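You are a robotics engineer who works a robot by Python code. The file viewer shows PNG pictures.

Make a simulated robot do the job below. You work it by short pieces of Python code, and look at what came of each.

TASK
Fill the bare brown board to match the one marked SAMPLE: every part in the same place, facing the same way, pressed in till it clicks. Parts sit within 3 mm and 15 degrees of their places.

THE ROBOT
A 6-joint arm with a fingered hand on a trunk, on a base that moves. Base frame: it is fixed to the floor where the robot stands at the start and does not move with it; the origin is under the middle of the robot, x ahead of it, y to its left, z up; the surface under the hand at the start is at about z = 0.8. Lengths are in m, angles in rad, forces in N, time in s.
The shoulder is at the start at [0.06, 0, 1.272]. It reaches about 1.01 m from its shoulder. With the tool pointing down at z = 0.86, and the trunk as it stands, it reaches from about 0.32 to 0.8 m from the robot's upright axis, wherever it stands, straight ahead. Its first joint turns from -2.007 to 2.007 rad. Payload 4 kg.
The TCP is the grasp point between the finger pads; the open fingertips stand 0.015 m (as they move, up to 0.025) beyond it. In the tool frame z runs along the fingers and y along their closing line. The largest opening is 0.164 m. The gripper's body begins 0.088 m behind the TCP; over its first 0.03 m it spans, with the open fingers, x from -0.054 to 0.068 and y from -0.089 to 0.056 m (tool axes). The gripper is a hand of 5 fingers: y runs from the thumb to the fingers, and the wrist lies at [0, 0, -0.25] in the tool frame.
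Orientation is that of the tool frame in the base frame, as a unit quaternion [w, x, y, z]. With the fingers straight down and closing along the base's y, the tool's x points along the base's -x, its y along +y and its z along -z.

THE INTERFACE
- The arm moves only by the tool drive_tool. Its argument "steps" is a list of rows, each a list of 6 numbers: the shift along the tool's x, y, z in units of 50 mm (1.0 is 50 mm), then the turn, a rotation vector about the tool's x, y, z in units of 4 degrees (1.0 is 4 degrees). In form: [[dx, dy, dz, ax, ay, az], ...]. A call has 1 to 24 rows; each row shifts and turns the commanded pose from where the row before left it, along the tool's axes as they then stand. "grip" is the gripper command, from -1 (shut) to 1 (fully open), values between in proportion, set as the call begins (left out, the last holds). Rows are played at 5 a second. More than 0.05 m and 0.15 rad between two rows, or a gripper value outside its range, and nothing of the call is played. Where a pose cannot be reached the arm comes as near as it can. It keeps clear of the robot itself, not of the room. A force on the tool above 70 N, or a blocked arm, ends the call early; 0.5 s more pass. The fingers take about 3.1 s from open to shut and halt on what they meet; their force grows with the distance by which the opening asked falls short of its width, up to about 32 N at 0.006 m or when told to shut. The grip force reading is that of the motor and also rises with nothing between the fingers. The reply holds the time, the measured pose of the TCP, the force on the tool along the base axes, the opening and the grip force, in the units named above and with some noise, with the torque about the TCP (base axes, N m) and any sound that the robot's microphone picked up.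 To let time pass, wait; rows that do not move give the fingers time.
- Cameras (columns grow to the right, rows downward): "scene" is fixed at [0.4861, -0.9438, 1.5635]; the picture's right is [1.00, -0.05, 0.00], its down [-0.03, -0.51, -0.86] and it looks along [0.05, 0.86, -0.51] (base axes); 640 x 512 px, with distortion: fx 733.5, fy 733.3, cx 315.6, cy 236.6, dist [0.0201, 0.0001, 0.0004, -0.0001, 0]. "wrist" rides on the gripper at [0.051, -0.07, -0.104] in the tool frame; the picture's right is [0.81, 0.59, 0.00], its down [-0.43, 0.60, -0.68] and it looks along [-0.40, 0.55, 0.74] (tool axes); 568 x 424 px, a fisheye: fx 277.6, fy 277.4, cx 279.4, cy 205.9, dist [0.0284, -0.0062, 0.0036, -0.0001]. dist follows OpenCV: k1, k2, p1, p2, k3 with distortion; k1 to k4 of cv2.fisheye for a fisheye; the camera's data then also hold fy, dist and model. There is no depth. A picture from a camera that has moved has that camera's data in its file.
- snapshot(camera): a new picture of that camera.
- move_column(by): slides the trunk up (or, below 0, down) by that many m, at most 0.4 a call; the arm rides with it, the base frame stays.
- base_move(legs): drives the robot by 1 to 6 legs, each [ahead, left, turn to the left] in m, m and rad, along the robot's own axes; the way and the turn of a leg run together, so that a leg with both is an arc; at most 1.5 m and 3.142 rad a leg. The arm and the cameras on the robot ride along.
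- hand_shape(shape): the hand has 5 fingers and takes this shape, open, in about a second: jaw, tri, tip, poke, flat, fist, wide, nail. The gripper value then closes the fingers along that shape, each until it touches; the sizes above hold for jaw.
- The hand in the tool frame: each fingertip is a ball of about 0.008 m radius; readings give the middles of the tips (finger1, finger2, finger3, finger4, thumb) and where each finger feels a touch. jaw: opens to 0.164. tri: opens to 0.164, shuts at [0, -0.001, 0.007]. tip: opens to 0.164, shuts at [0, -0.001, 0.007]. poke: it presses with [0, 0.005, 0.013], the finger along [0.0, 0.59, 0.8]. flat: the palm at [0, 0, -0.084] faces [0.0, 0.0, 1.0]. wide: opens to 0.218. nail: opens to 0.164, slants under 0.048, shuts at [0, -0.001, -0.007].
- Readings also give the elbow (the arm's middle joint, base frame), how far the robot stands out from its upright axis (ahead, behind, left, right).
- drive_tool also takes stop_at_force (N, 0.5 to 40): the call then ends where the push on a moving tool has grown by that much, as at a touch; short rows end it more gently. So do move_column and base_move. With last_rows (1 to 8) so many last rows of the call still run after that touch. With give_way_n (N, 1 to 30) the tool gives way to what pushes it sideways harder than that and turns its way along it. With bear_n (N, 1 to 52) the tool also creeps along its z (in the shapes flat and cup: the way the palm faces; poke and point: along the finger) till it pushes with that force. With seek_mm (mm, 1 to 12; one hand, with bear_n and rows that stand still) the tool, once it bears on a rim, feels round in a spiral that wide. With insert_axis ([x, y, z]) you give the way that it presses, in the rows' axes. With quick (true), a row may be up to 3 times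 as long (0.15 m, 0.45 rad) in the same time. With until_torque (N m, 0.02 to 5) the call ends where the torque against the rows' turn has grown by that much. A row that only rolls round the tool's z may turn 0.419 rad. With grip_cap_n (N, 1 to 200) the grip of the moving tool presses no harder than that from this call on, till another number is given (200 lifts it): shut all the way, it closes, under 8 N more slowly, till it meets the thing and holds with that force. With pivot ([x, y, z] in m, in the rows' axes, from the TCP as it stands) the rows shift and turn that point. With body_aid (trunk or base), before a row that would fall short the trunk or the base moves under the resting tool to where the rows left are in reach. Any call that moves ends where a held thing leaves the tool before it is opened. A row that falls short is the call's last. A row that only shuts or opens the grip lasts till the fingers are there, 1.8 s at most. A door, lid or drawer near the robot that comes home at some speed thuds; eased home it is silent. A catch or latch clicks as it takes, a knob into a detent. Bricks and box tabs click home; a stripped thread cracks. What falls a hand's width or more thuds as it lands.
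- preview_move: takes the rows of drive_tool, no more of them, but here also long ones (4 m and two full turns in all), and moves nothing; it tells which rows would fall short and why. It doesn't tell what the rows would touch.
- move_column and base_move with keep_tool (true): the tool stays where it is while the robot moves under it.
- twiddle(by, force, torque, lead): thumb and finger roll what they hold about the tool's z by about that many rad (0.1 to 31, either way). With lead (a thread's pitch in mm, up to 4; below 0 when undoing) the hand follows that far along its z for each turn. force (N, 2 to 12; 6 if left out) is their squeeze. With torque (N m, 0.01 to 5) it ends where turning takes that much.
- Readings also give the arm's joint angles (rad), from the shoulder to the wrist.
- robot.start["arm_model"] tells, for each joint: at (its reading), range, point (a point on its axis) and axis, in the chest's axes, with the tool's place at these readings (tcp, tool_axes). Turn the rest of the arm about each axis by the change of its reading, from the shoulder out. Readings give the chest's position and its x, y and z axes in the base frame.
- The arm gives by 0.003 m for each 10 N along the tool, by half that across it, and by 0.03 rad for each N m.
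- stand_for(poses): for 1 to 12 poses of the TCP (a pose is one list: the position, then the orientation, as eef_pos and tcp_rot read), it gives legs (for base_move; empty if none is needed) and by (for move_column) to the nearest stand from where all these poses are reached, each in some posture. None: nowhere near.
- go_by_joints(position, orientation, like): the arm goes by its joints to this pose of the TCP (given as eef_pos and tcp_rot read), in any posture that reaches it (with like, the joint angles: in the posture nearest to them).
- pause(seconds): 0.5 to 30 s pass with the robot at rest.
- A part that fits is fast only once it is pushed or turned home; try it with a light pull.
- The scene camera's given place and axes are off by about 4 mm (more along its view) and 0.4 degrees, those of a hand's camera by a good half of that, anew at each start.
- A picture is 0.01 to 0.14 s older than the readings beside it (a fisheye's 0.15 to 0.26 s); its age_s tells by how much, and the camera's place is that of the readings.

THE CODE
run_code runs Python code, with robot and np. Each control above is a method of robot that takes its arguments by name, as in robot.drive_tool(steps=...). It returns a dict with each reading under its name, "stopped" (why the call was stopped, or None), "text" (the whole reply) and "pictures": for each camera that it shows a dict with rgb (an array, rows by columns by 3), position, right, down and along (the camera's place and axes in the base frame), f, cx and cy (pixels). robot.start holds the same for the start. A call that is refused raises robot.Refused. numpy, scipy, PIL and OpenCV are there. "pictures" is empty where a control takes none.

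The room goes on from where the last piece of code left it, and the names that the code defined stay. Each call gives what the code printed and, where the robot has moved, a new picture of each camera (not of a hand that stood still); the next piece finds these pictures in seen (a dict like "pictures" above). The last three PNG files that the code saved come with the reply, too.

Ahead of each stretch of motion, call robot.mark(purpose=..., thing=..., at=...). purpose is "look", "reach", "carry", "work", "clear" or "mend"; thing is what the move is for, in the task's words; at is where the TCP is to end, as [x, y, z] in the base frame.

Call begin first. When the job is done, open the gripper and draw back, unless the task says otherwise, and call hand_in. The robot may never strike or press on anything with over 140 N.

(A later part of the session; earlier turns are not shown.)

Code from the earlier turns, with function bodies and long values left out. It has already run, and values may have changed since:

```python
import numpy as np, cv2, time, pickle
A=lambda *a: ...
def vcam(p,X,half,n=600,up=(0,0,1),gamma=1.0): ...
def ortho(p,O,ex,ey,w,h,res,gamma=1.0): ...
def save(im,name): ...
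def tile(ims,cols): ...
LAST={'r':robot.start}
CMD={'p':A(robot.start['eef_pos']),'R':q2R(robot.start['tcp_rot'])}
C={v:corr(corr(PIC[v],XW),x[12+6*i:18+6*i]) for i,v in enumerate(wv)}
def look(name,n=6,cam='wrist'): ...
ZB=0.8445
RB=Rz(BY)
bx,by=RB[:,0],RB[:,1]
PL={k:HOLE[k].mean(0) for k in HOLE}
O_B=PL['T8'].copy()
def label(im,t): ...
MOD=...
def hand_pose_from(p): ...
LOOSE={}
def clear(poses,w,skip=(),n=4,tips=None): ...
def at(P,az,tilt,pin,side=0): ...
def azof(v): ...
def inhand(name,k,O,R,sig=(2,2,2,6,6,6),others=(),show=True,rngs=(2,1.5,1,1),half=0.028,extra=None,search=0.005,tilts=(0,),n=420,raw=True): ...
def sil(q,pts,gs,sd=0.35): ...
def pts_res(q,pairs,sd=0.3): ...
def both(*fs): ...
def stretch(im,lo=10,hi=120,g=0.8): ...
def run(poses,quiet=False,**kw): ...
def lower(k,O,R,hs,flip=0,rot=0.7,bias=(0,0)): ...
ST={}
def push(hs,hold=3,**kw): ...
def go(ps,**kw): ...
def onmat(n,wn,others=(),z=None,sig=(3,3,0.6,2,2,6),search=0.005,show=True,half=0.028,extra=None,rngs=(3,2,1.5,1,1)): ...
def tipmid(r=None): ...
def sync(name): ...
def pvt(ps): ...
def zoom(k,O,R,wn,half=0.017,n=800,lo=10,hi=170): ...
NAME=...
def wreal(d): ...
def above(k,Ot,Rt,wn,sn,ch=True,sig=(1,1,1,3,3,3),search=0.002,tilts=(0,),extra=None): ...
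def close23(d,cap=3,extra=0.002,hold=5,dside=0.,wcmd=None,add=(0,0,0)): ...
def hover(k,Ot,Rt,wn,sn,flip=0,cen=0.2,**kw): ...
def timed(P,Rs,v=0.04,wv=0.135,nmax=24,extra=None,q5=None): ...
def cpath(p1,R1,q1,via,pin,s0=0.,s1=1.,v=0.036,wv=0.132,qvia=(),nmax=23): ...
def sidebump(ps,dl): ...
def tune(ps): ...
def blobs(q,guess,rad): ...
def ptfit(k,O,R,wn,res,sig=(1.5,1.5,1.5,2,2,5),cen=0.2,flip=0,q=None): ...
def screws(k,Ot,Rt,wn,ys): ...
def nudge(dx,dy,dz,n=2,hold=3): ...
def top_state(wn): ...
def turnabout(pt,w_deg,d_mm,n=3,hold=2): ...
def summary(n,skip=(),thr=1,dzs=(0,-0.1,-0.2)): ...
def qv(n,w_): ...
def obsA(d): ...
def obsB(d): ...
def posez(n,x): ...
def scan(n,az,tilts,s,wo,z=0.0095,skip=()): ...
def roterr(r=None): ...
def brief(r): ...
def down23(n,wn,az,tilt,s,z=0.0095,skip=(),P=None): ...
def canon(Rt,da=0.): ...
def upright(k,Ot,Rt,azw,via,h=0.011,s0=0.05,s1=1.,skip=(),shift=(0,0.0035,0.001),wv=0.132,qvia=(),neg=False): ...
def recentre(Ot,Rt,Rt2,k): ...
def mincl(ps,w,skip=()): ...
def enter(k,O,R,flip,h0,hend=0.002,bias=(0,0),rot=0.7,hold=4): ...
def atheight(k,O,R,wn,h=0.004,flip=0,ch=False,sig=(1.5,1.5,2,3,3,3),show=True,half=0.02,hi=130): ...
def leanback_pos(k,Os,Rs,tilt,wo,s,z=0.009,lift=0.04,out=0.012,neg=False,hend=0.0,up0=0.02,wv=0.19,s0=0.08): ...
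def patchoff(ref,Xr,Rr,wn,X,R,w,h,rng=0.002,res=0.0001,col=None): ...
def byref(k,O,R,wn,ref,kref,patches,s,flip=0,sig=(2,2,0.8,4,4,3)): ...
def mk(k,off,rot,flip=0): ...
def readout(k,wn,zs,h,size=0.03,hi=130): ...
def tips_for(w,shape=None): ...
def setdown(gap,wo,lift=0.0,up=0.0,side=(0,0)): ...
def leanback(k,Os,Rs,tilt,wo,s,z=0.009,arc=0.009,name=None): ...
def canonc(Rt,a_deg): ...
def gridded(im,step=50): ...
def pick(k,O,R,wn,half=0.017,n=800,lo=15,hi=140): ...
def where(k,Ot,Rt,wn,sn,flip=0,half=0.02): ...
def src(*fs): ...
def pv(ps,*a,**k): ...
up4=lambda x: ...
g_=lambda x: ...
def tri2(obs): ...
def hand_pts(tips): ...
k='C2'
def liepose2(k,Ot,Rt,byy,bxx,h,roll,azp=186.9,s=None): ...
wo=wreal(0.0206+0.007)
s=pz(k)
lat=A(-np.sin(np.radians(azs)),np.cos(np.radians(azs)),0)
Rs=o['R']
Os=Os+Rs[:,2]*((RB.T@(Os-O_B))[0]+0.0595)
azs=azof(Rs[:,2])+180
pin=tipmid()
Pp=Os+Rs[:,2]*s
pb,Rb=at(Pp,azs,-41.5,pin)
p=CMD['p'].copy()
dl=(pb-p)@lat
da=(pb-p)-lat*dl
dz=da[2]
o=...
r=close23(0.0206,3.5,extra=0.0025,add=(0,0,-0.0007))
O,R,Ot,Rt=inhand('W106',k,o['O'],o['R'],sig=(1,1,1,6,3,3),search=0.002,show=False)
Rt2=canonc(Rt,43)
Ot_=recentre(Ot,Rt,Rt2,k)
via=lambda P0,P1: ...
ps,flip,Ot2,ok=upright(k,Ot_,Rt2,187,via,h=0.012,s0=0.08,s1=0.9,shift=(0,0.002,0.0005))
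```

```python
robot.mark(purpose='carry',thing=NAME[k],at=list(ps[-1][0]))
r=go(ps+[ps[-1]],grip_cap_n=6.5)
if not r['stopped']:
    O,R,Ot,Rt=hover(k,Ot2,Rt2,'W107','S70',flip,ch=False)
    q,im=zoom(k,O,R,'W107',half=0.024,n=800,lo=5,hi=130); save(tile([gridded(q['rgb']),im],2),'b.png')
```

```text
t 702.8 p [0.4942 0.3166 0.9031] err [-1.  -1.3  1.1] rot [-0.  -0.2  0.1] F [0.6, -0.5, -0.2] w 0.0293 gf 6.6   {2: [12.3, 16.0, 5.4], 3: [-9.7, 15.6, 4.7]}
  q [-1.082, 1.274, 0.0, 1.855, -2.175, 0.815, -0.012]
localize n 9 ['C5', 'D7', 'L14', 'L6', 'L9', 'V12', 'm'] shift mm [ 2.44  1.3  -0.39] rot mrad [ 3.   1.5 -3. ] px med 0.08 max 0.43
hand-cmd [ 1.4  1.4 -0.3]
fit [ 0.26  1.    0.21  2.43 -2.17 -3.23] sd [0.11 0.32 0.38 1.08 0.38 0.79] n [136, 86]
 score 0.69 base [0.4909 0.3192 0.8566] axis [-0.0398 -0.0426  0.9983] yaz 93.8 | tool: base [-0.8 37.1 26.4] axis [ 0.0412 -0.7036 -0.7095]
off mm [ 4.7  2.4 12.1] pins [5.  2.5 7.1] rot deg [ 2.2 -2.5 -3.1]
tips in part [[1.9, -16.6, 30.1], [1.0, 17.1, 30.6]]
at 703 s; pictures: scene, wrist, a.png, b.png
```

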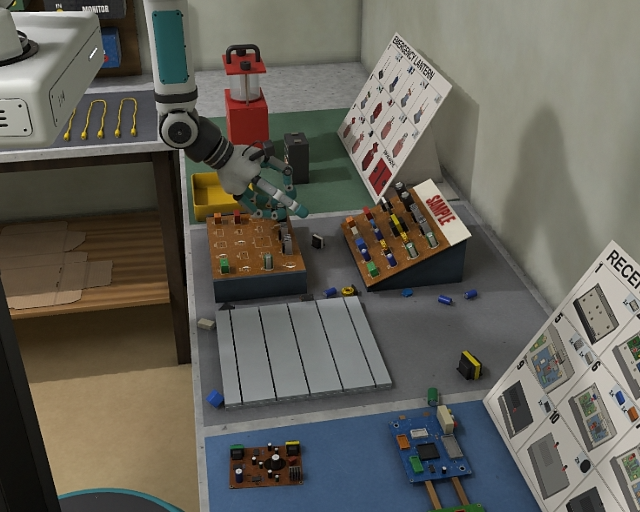

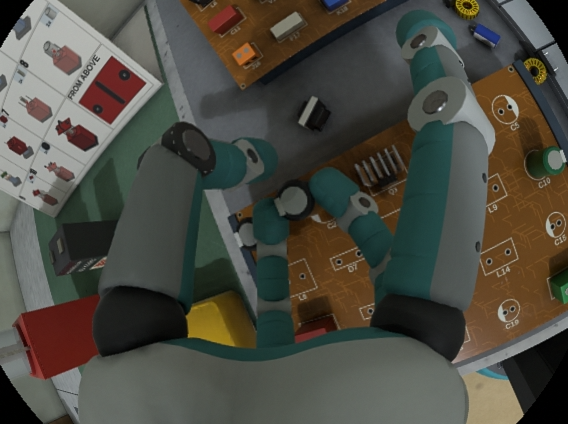

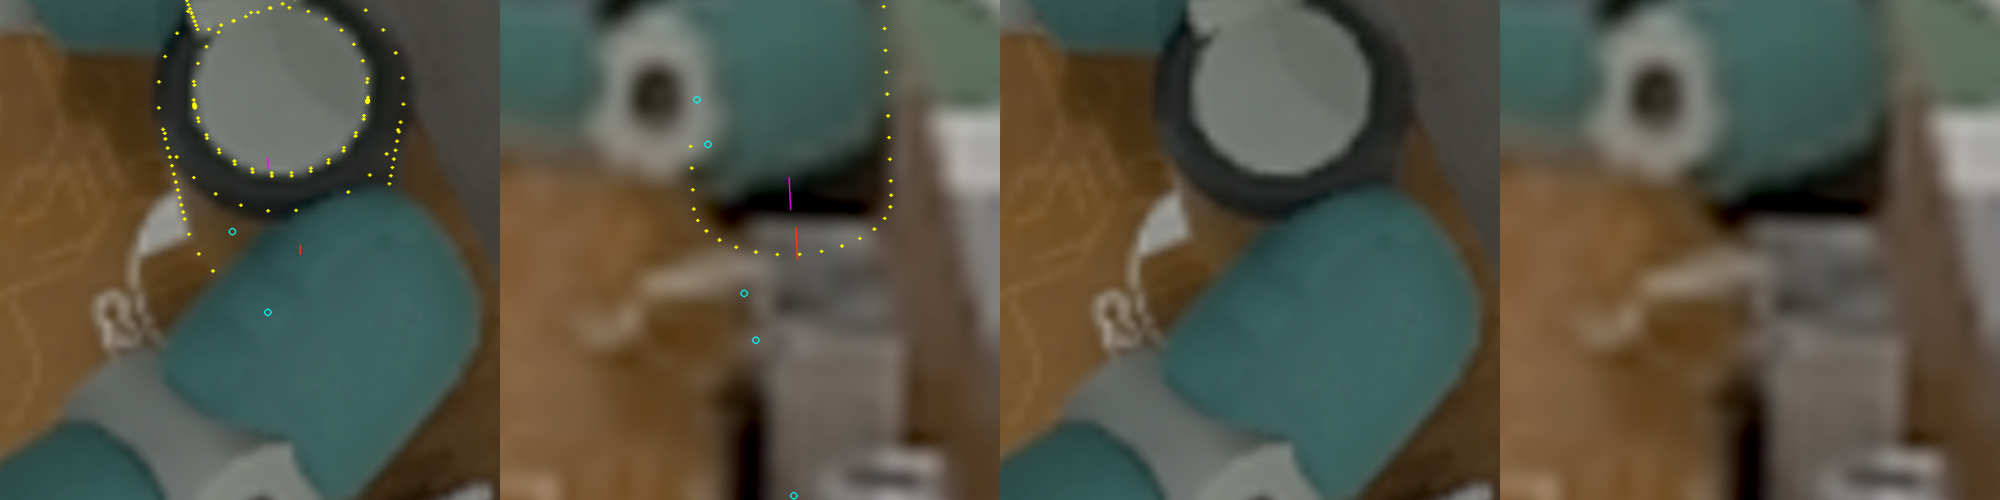

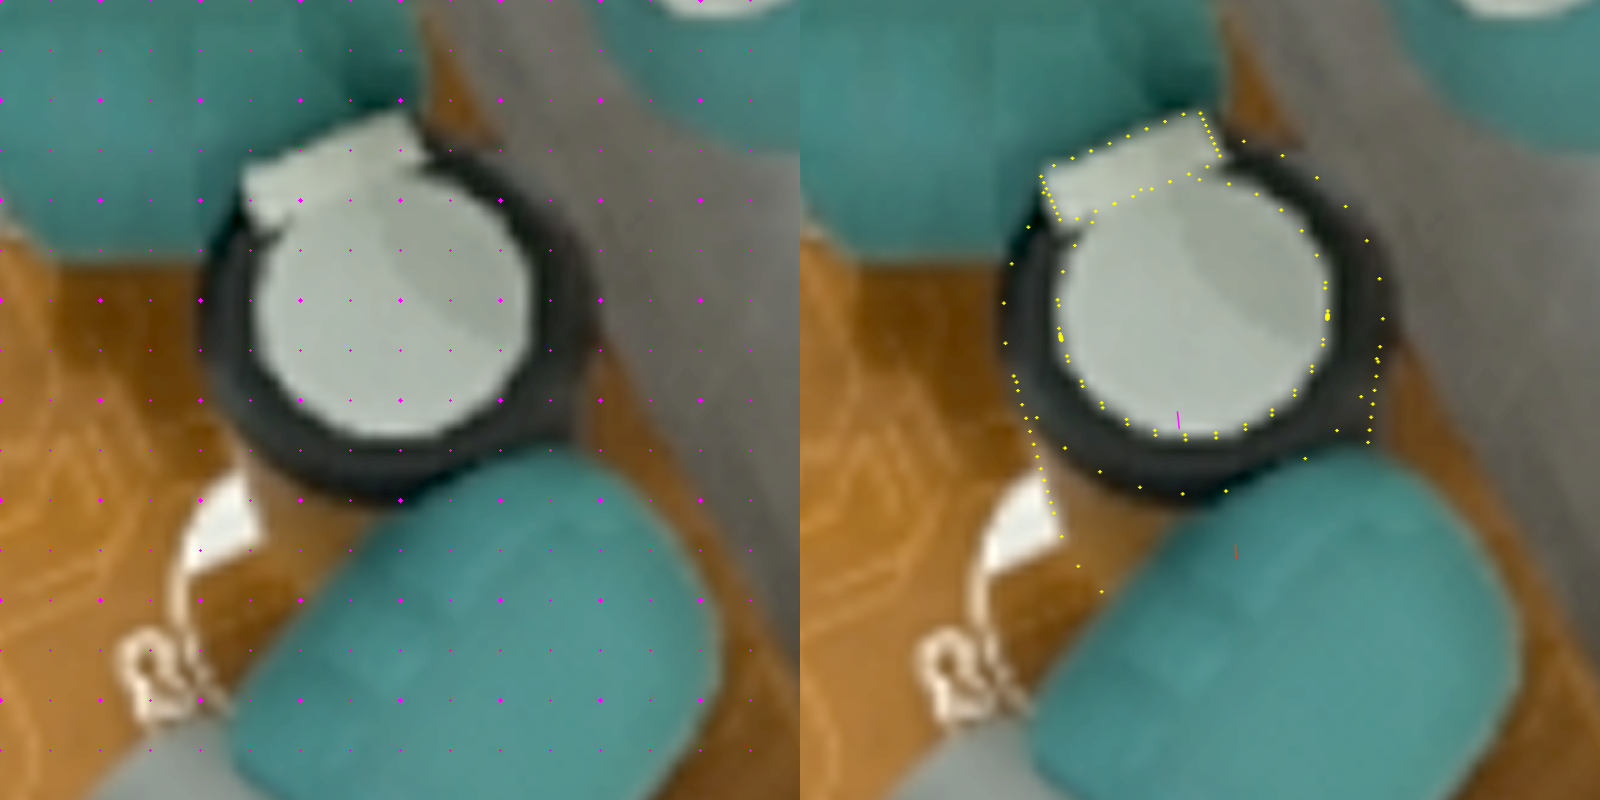

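```python
hp,hR=hand_pose_from(C['W107']); tm=hp+hR@tipmid()
def pinch_prior(wn,s0,sd=0.6):
    hp,hR=hand_pose_from(C[wn]); tm=hp+hR@tipmid(); return lambda O,R:A([((tm-O)@R[:,2]*1e3-s0)/sd])
def side_prior(wn,sd=1.5):
    hp,hR=hand_pose_from(C[wn]); return lambda O,R:A([np.degrees(hR[:,0]@R[:,2])/sd])
prs=[((0,0,34.2),(394,302)),((-4.85,10.75,34.2),(240,178)),((4.85,10.75,34.2),(403,108))]
print(MOD[k]['g'],np.round(pts_res(q,prs)(O,R),1))
spts=[(198,300),(597,290),(562,208),(480,153),(226,420),(250,485),(264,533),(578,445)]
for s0 in (28.5,30):
    O2,R2,Ot_,Rt_=ptfit(k,O,R,'W107',both(pts_res(q,prs),sil(q,spts,[('c',10.55,0,33.6)]),pinch_prior('W107',s0),side_prior('W107')),sig=(2,2,2,4,4,6),flip=0,q=q)
    print(' tips in part',np.round((A(LAST['r']['fingertips'])[[1,2]]-Ot_)@Rt_*1e3,1).tolist())
    if s0==28.5: keepfit=(O2,R2,Ot_,Rt_)
O2,R2,_,_=keepfit
qq,im=zoom(k,O2,R2,'S70',half=0.035,n=700,lo=10,hi=200); save(tile([qq['rgb'],im],2),'b.png')
```

```text
[('c', 10.3, 0, 33.300000000000004), ('c', 7.3, 33.290000000000006, 34.2), ('b', -4.738, 4.738, 7.107, 10.506, 0.5, 34.2)] [-0.5  0.6 -1.1 -2.2 -1.1 -1. ]
res [ 0.3  0.4 -0.6 -1.8 -0.8 -1.   0.9  1.4  0.6 -1.2  0.3 -0.3 -0.1 -0.3  2.8  0.7]
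off mm [ 5.1  1.5 12.3] pins [5.3 1.6 7.3] rot deg [ 0.9 -2.8 -2.6]
 tips in part [[1.5, -16.5, 29.6], [0.9, 17.3, 30.8]]
res [ 0.4  0.4 -0.3 -1.5 -0.7 -0.6  1.2  1.5  0.8 -0.9  0.4 -0.3 -0.1 -0.3  1.4  0.4]
off mm [ 5.1  1.4 11.6] pins [5.3 1.5 6.6] rot deg [ 0.4 -2.6 -2.6]
 tips in part [[1.4, -16.7, 30.1], [0.9, 17.1, 31.6]]
at 703 s; pictures: a.png, b.png
```

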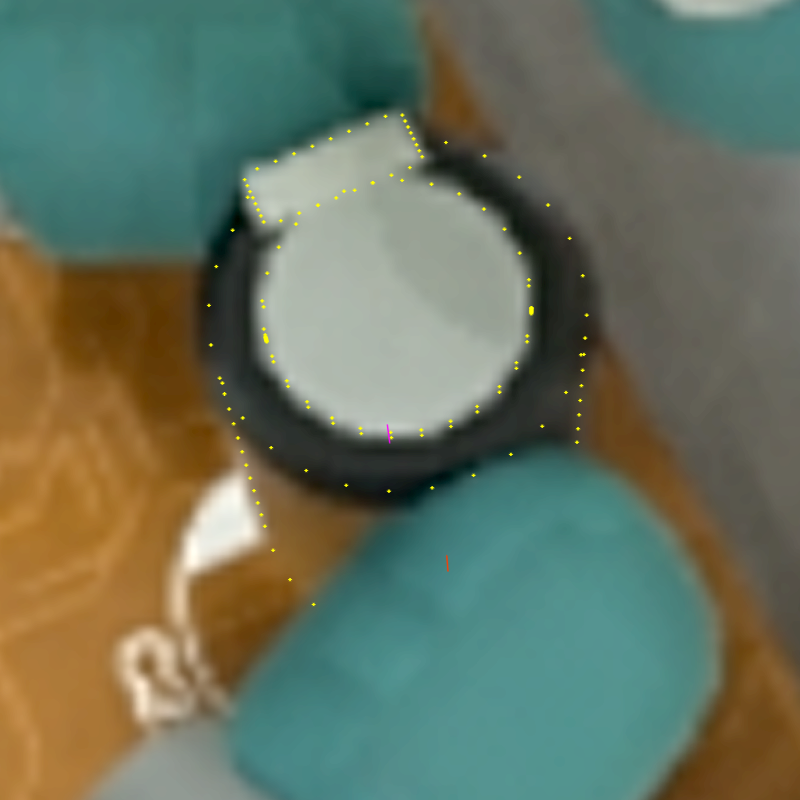

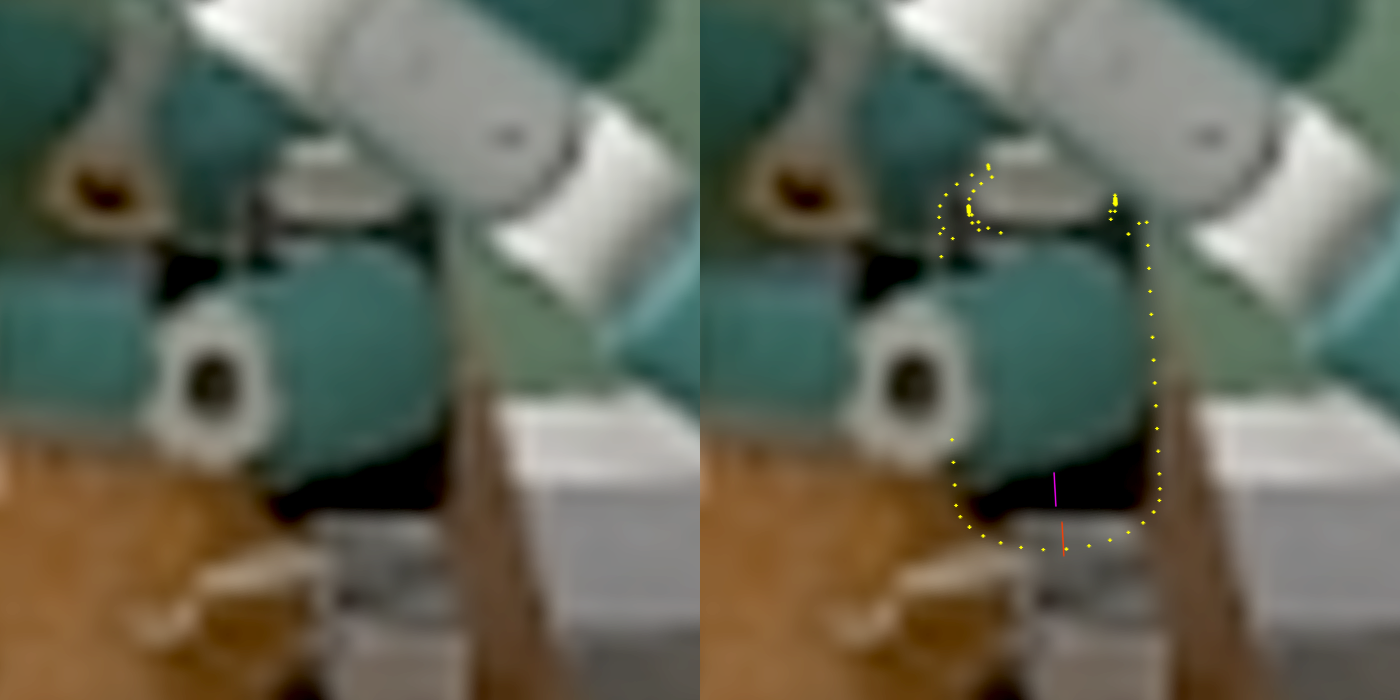

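```python
O,R,Ot,Rt=ptfit(k,O,R,'W107',both(pts_res(q,prs),sil(q,spts,[('c',10.55,0,33.6)]),pinch_prior('W107',28.7,0.4),side_prior('W107')),sig=(2,2,2,4,4,6),cen=0.5,flip=0)
ps=lower(k,O,R,[0.010,0.0075,0.006],0,0.9); print(clear(ps,LAST['r']['width'],n=3))
robot.mark(purpose='carry',thing=NAME[k],at=list(ps[-1][0])); r=run(ps+[ps[-1]]*2)
Oc,Rc_=where(k,Ot,Rt,'W108','S71',0,half=0.026)
q,im=zoom(k,Oc,Rc_,'W108',half=0.024,n=800,lo=5,hi=130); save(tile([gridded(q['rgb']),im],2),'b.png')
```

```text
res [ 0.5  0.9 -0.6 -1.4 -0.5 -0.6  0.8  1.   0.5 -1.  -0.  -0.5 -0.2 -1.   1.   0.4]
off mm [ 4.9  0.7 13.3] pins [5.1 0.7 8.3] rot deg [ 0.5 -2.8 -2.8]
[(7.6, 'bC1', 'f3.0', 2), (10.4, 'bQ3', 'f2.0', 2), (22.1, 'bC11', 'f3.2', 2)]
t 704.1 p [0.4925 0.3165 0.8932] err [-1.2 -2.4 -1. ] rot [-0.1 -0.2  0.2] F [-0.05, -0.23, -0.39] w 0.0293 gf 6.6   {2: [12.5, 15.9, 4.9], 3: [-10.4, 15.0, 5.3]}
localize n 12 ['C15', 'C19', 'C5', 'D7', 'L14', 'L6', 'L9', 'V12', 'm'] shift mm [ 1.48  1.18 -0.46] rot mrad [ 2.6 -1.  -2.6] px med 0.08 max 0.54
hand-cmd [ 0.4 -0.6 -0.3]
off mm [ 0.4 -0.6  5.6] pins [ 0.4 -0.6  1.6] rot deg [ 0.1 -0.5  0.2]
at 704 s; pictures: scene, wrist, a.png, b.png
```

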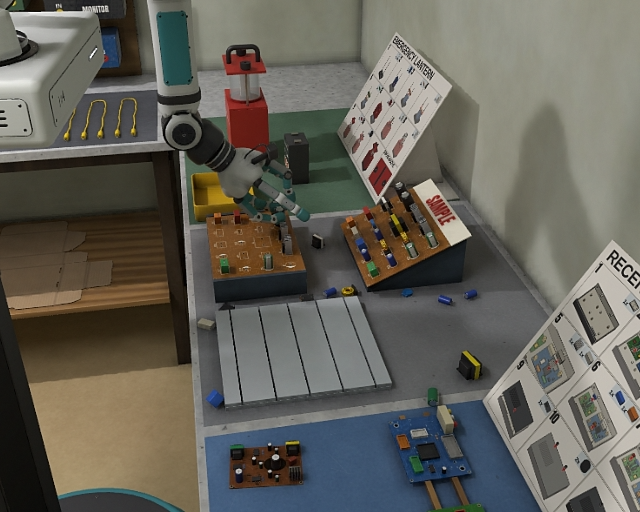

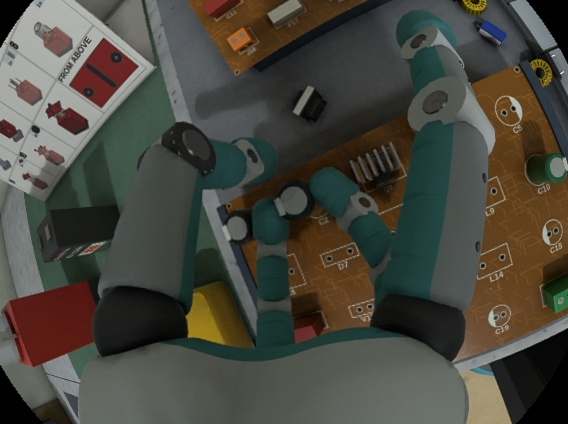

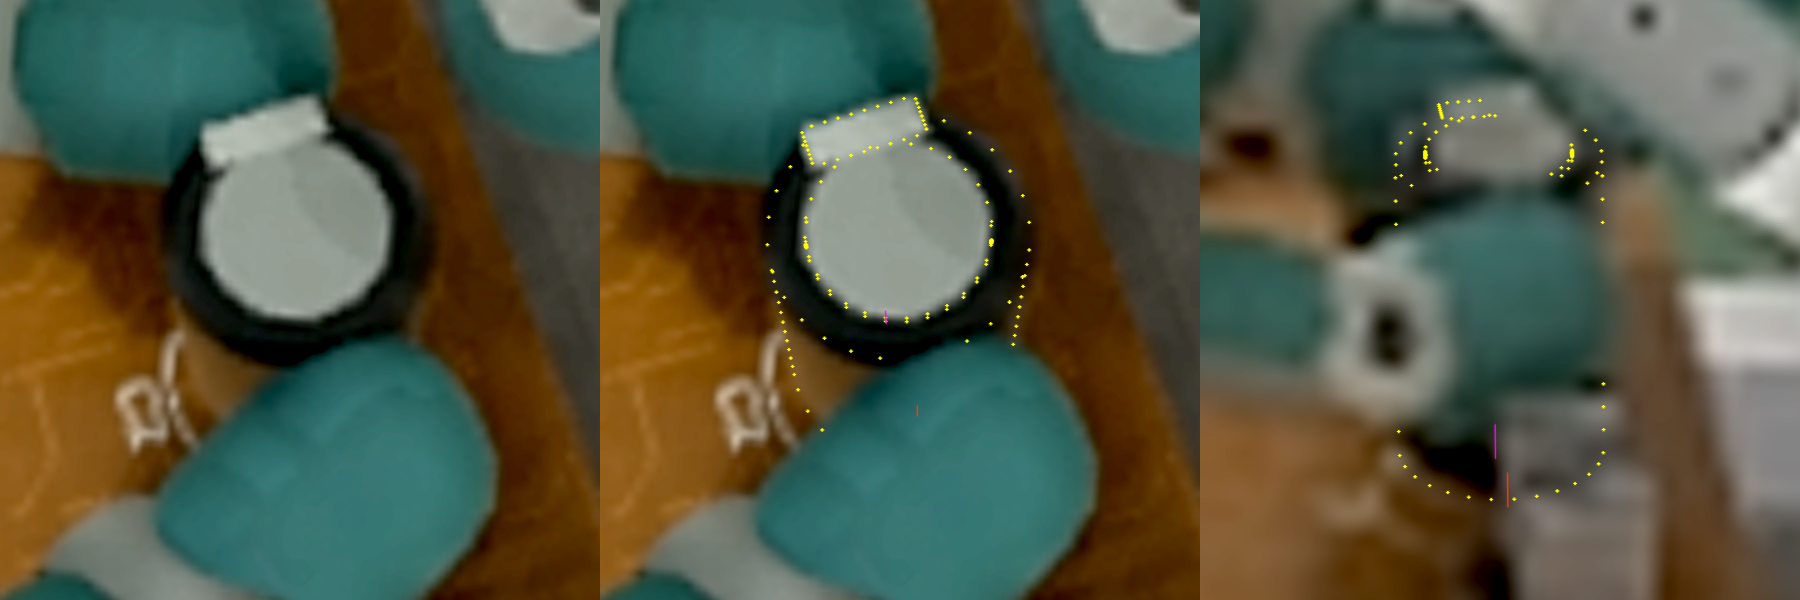

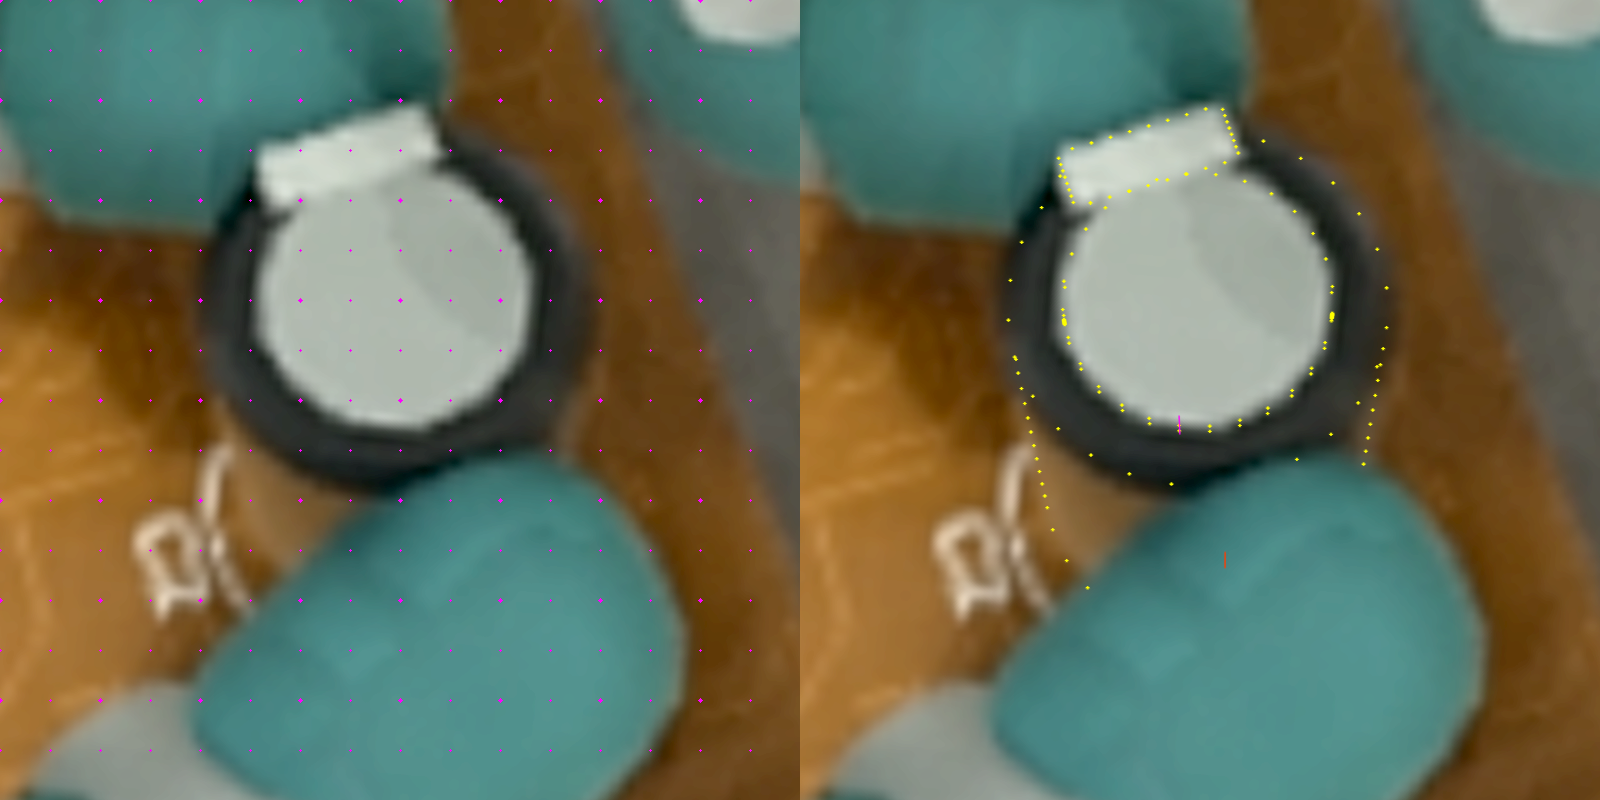

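```python
ST['zero']=(CMD['p']-A(0,0,0.0056)+RB@A(-0.4,0.35,0)/1e3,CMD['R'])
robot.mark(purpose='work',thing=NAME[k],at=list(ST['zero'][0]))
r=push([5.2,4.2,3.0,1.8],hold=3)
if r['mean force'][2]<0.9:
    r=push([0.6,-0.6,-1.6,-2.4],hold=3)
```

```text
t 705.5 p [0.491  0.3172 0.8911] err [-2.2 -2.   0.7] rot [-0.1 -0.2  0.2] F [-0.38, 0.0, 1.77] w 0.0291 gf 6.0   {2: [12.0, 15.5, 4.9], 3: [-10.6, 14.1, 4.7]}
at 706 s; pictures: scene, wrist
```

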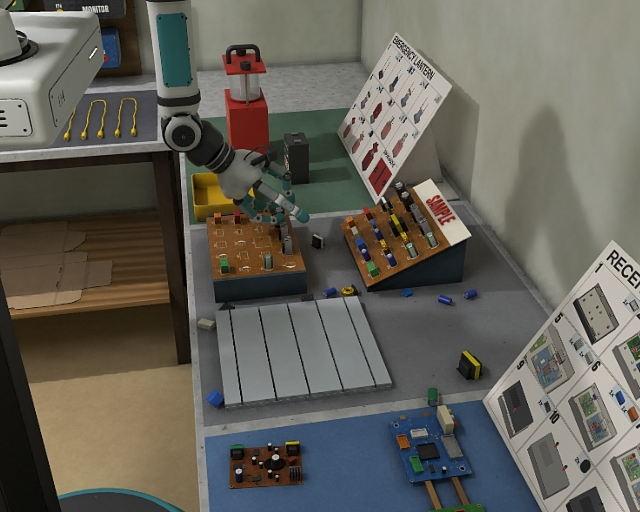

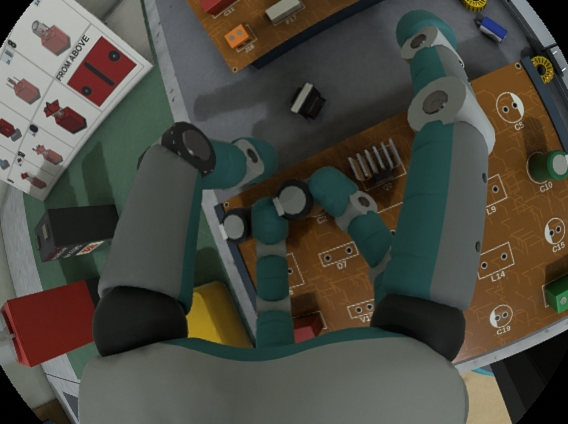

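```python
Oc,Rc_=where(k,Ot,Rt,'W109','S72',0,half=0.026)
Og,Rg=mk(k,(0,0,4.0),(0,0,0),0)
q,im=zoom(k,Og,Rg,'W109',half=0.022,n=900,lo=5,hi=110); save(tile([gridded(q['rgb']),im],2),'b.png')
ims=[]
for kk,wn,z,g in ((k,'W109',4.0,(10.3,)),(k,'W109',38.2,(7.3,10.3)),('C1','W109',34.2,(7.3,10.3)),(k,'W108',5.6,(10.3,))):
    im=stretch(ortho(C[wn],PL[kk]+A(0,0,z/1e3),bx,-by,0.036,0.036,0.036/480),10,110 if z<10 else 200); s_=0.036/480*1e3
    for rr in g: cv2.circle(im,(240,240),int(rr/s_),(255,255,0),1)
    ims.append(label(im,'%s %s z%.0f'%(kk,wn,z)))
save(tile(ims,4),'c.png')
```

```text
localize n 11 ['C15', 'C19', 'C5', 'D7', 'L14', 'L9', 'V12', 'm'] shift mm [ 0.92  2.6  -1.28] rot mrad [ 2.6  0.4 -2.2] px med 0.06 max 0.59
hand-cmd [-0.4 -0.7  0.1]
off mm [-0.8 -0.3  2.3] pins [-0.7 -0.3 -1.7] rot deg [ 0.  -0.4  0.2]
at 706 s; pictures: a.png, b.png, c.png
```

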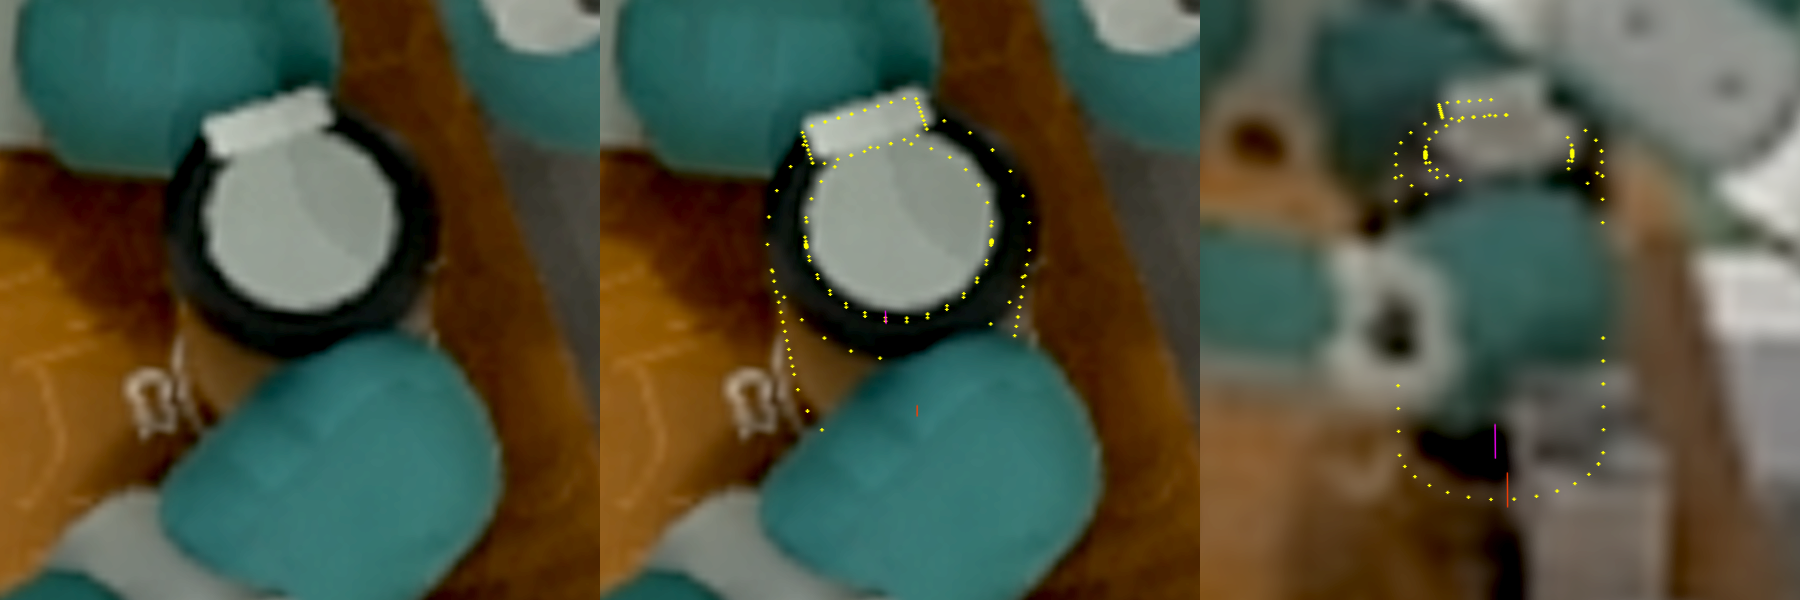

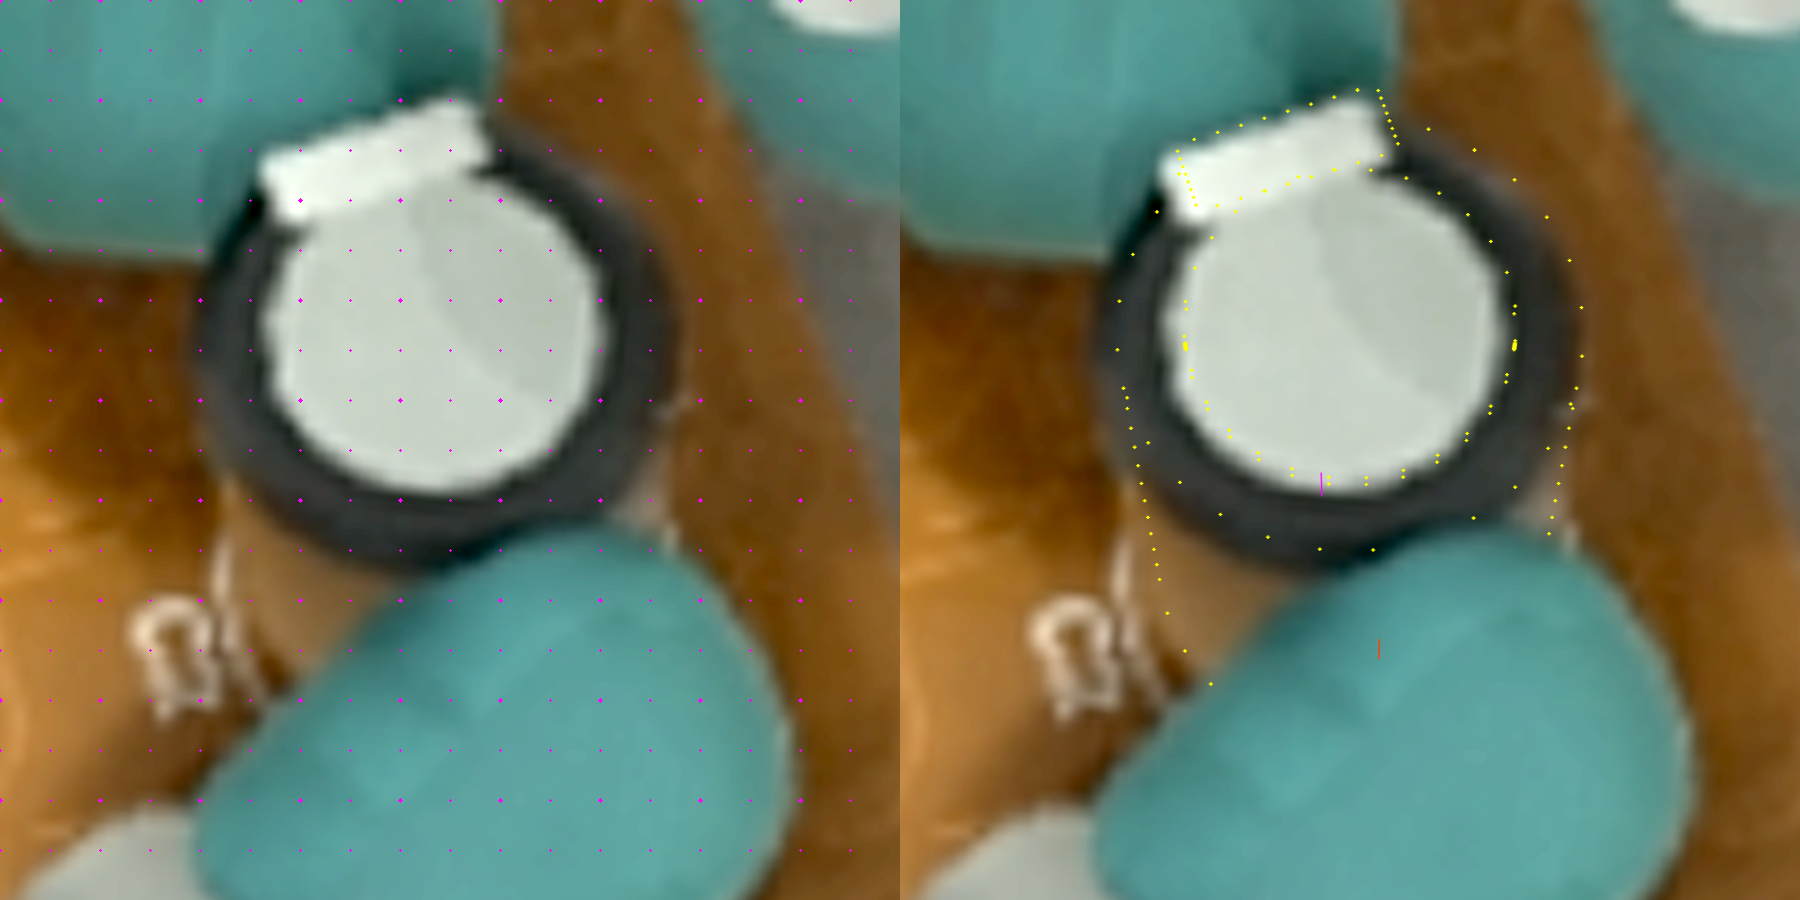

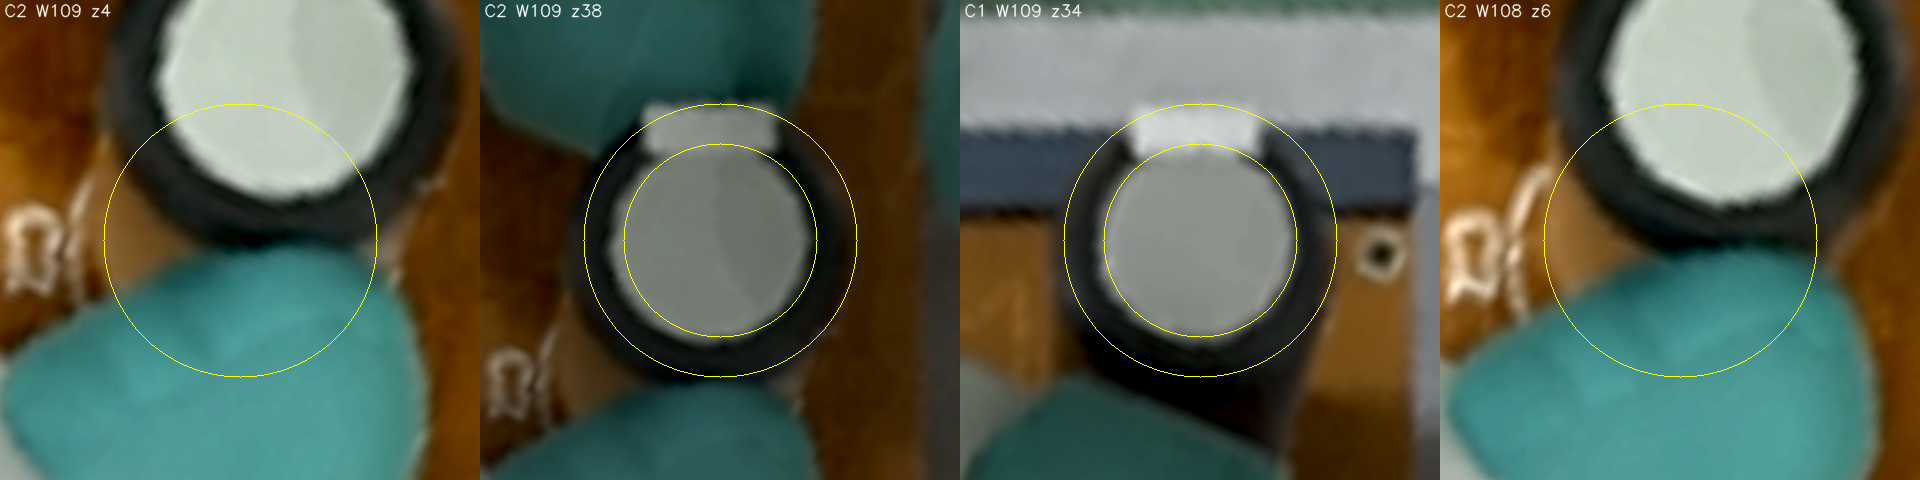

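```python
def retry(dx,dy,hup=5.0,hend=1.8):
    p0,R_=ST['zero']; d=RB@A(dx,dy,0)/1e3; h=(CMD['p']-p0)[2]*1e3
    robot.mark(purpose='mend',thing=NAME[k],at=list(p0+d))
    ps=[(p0+A(0,0,(h+hup)/2e3),R_),(p0+A(0,0,hup/1e3)+d*0.3,R_),(p0+A(0,0,hup/1e3)+d,R_)]+[(p0+d+A(0,0,x/1e3),R_) for x in np.linspace(hup,hend,4)[1:]]
    ST['zero']=(p0+d,R_); r=run(ps+[ps[-1]]*3); return r
r=retry(0.8,0.1)
if r['mean force'][2]<0.9:
    robot.mark(purpose='work',thing=NAME[k],at=list(ST['zero'][0])); r=push([0.6,-0.6,-1.6,-2.4],hold=3)
```

```text
t 707.4 p [0.4923 0.3176 0.8918] err [-1.7 -1.8  1.4] rot [-0.1 -0.2  0.2] F [-0.37, 0.0, 0.96] w 0.0289 gf 7.1   {2: [12.2, 15.0, 4.5], 3: [-10.2, 13.6, 4.9]}
at 707 s; pictures: scene, wrist
```

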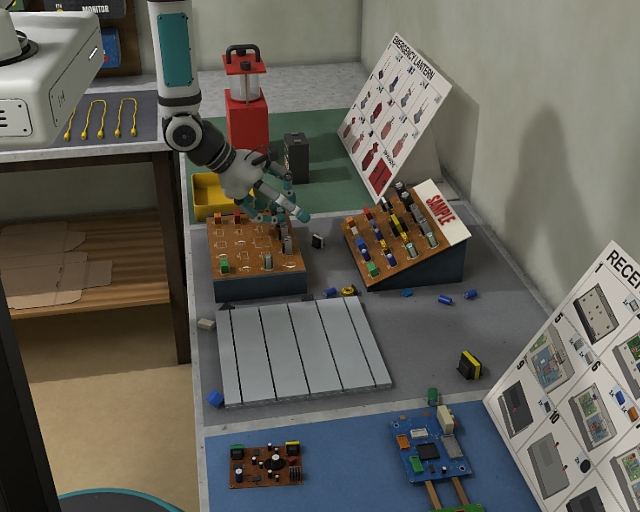

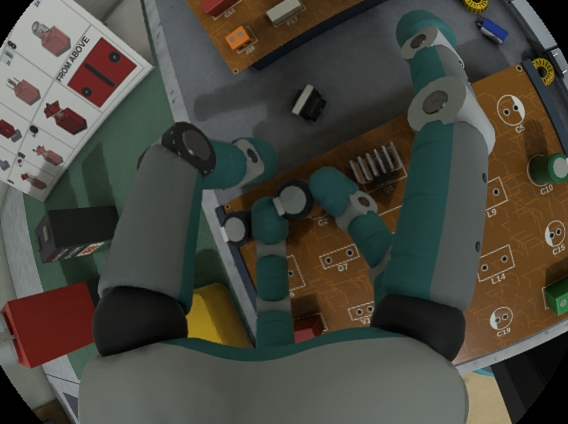

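```python
Oc,Rc_=where(k,Ot,Rt,'W110','S73',0,half=0.026)
ims=[]
for kk,wn,z,g in ((k,'W109',4.0,(10.3,)),(k,'W110',4.0,(10.3,)),(k,'W109',38.2,(7.3,10.3)),(k,'W110',38.2,(7.3,10.3))):
    im=stretch(ortho(C[wn],PL[kk]+A(0,0,z/1e3),bx,-by,0.036,0.036,0.036/800),10,110 if z<10 else 200); s_=0.036/800*1e3
    for rr in g: cv2.circle(im,(400,400),int(rr/s_),(255,255,0),1)
    ims.append(label(im,'%s %s z%.0f'%(kk,wn,z)))
save(tile(ims,2),'c.png')
save(tile([gridded(stretch(vcam(C[n],PL[k]+A(0,0,0.018),0.03,600)['rgb'],10,200,0.75)) for n in ('S71','S72','S73')],3),'b.png')
```

```text
localize n 12 ['C15', 'C19', 'C5', 'D7', 'L14', 'L6', 'L9', 'V12', 'm'] shift mm [ 1.81  1.42 -0.65] rot mrad [ 1.  -0.  -1.7] px med 0.05 max 0.57
hand-cmd [ 0.5 -0.8  0.5]
off mm [ 0.9 -0.4  2.7] pins [ 1.  -0.4 -1.3] rot deg [ 0.1 -0.5  0.2]
at 707 s; pictures: a.png, c.png, b.png
```

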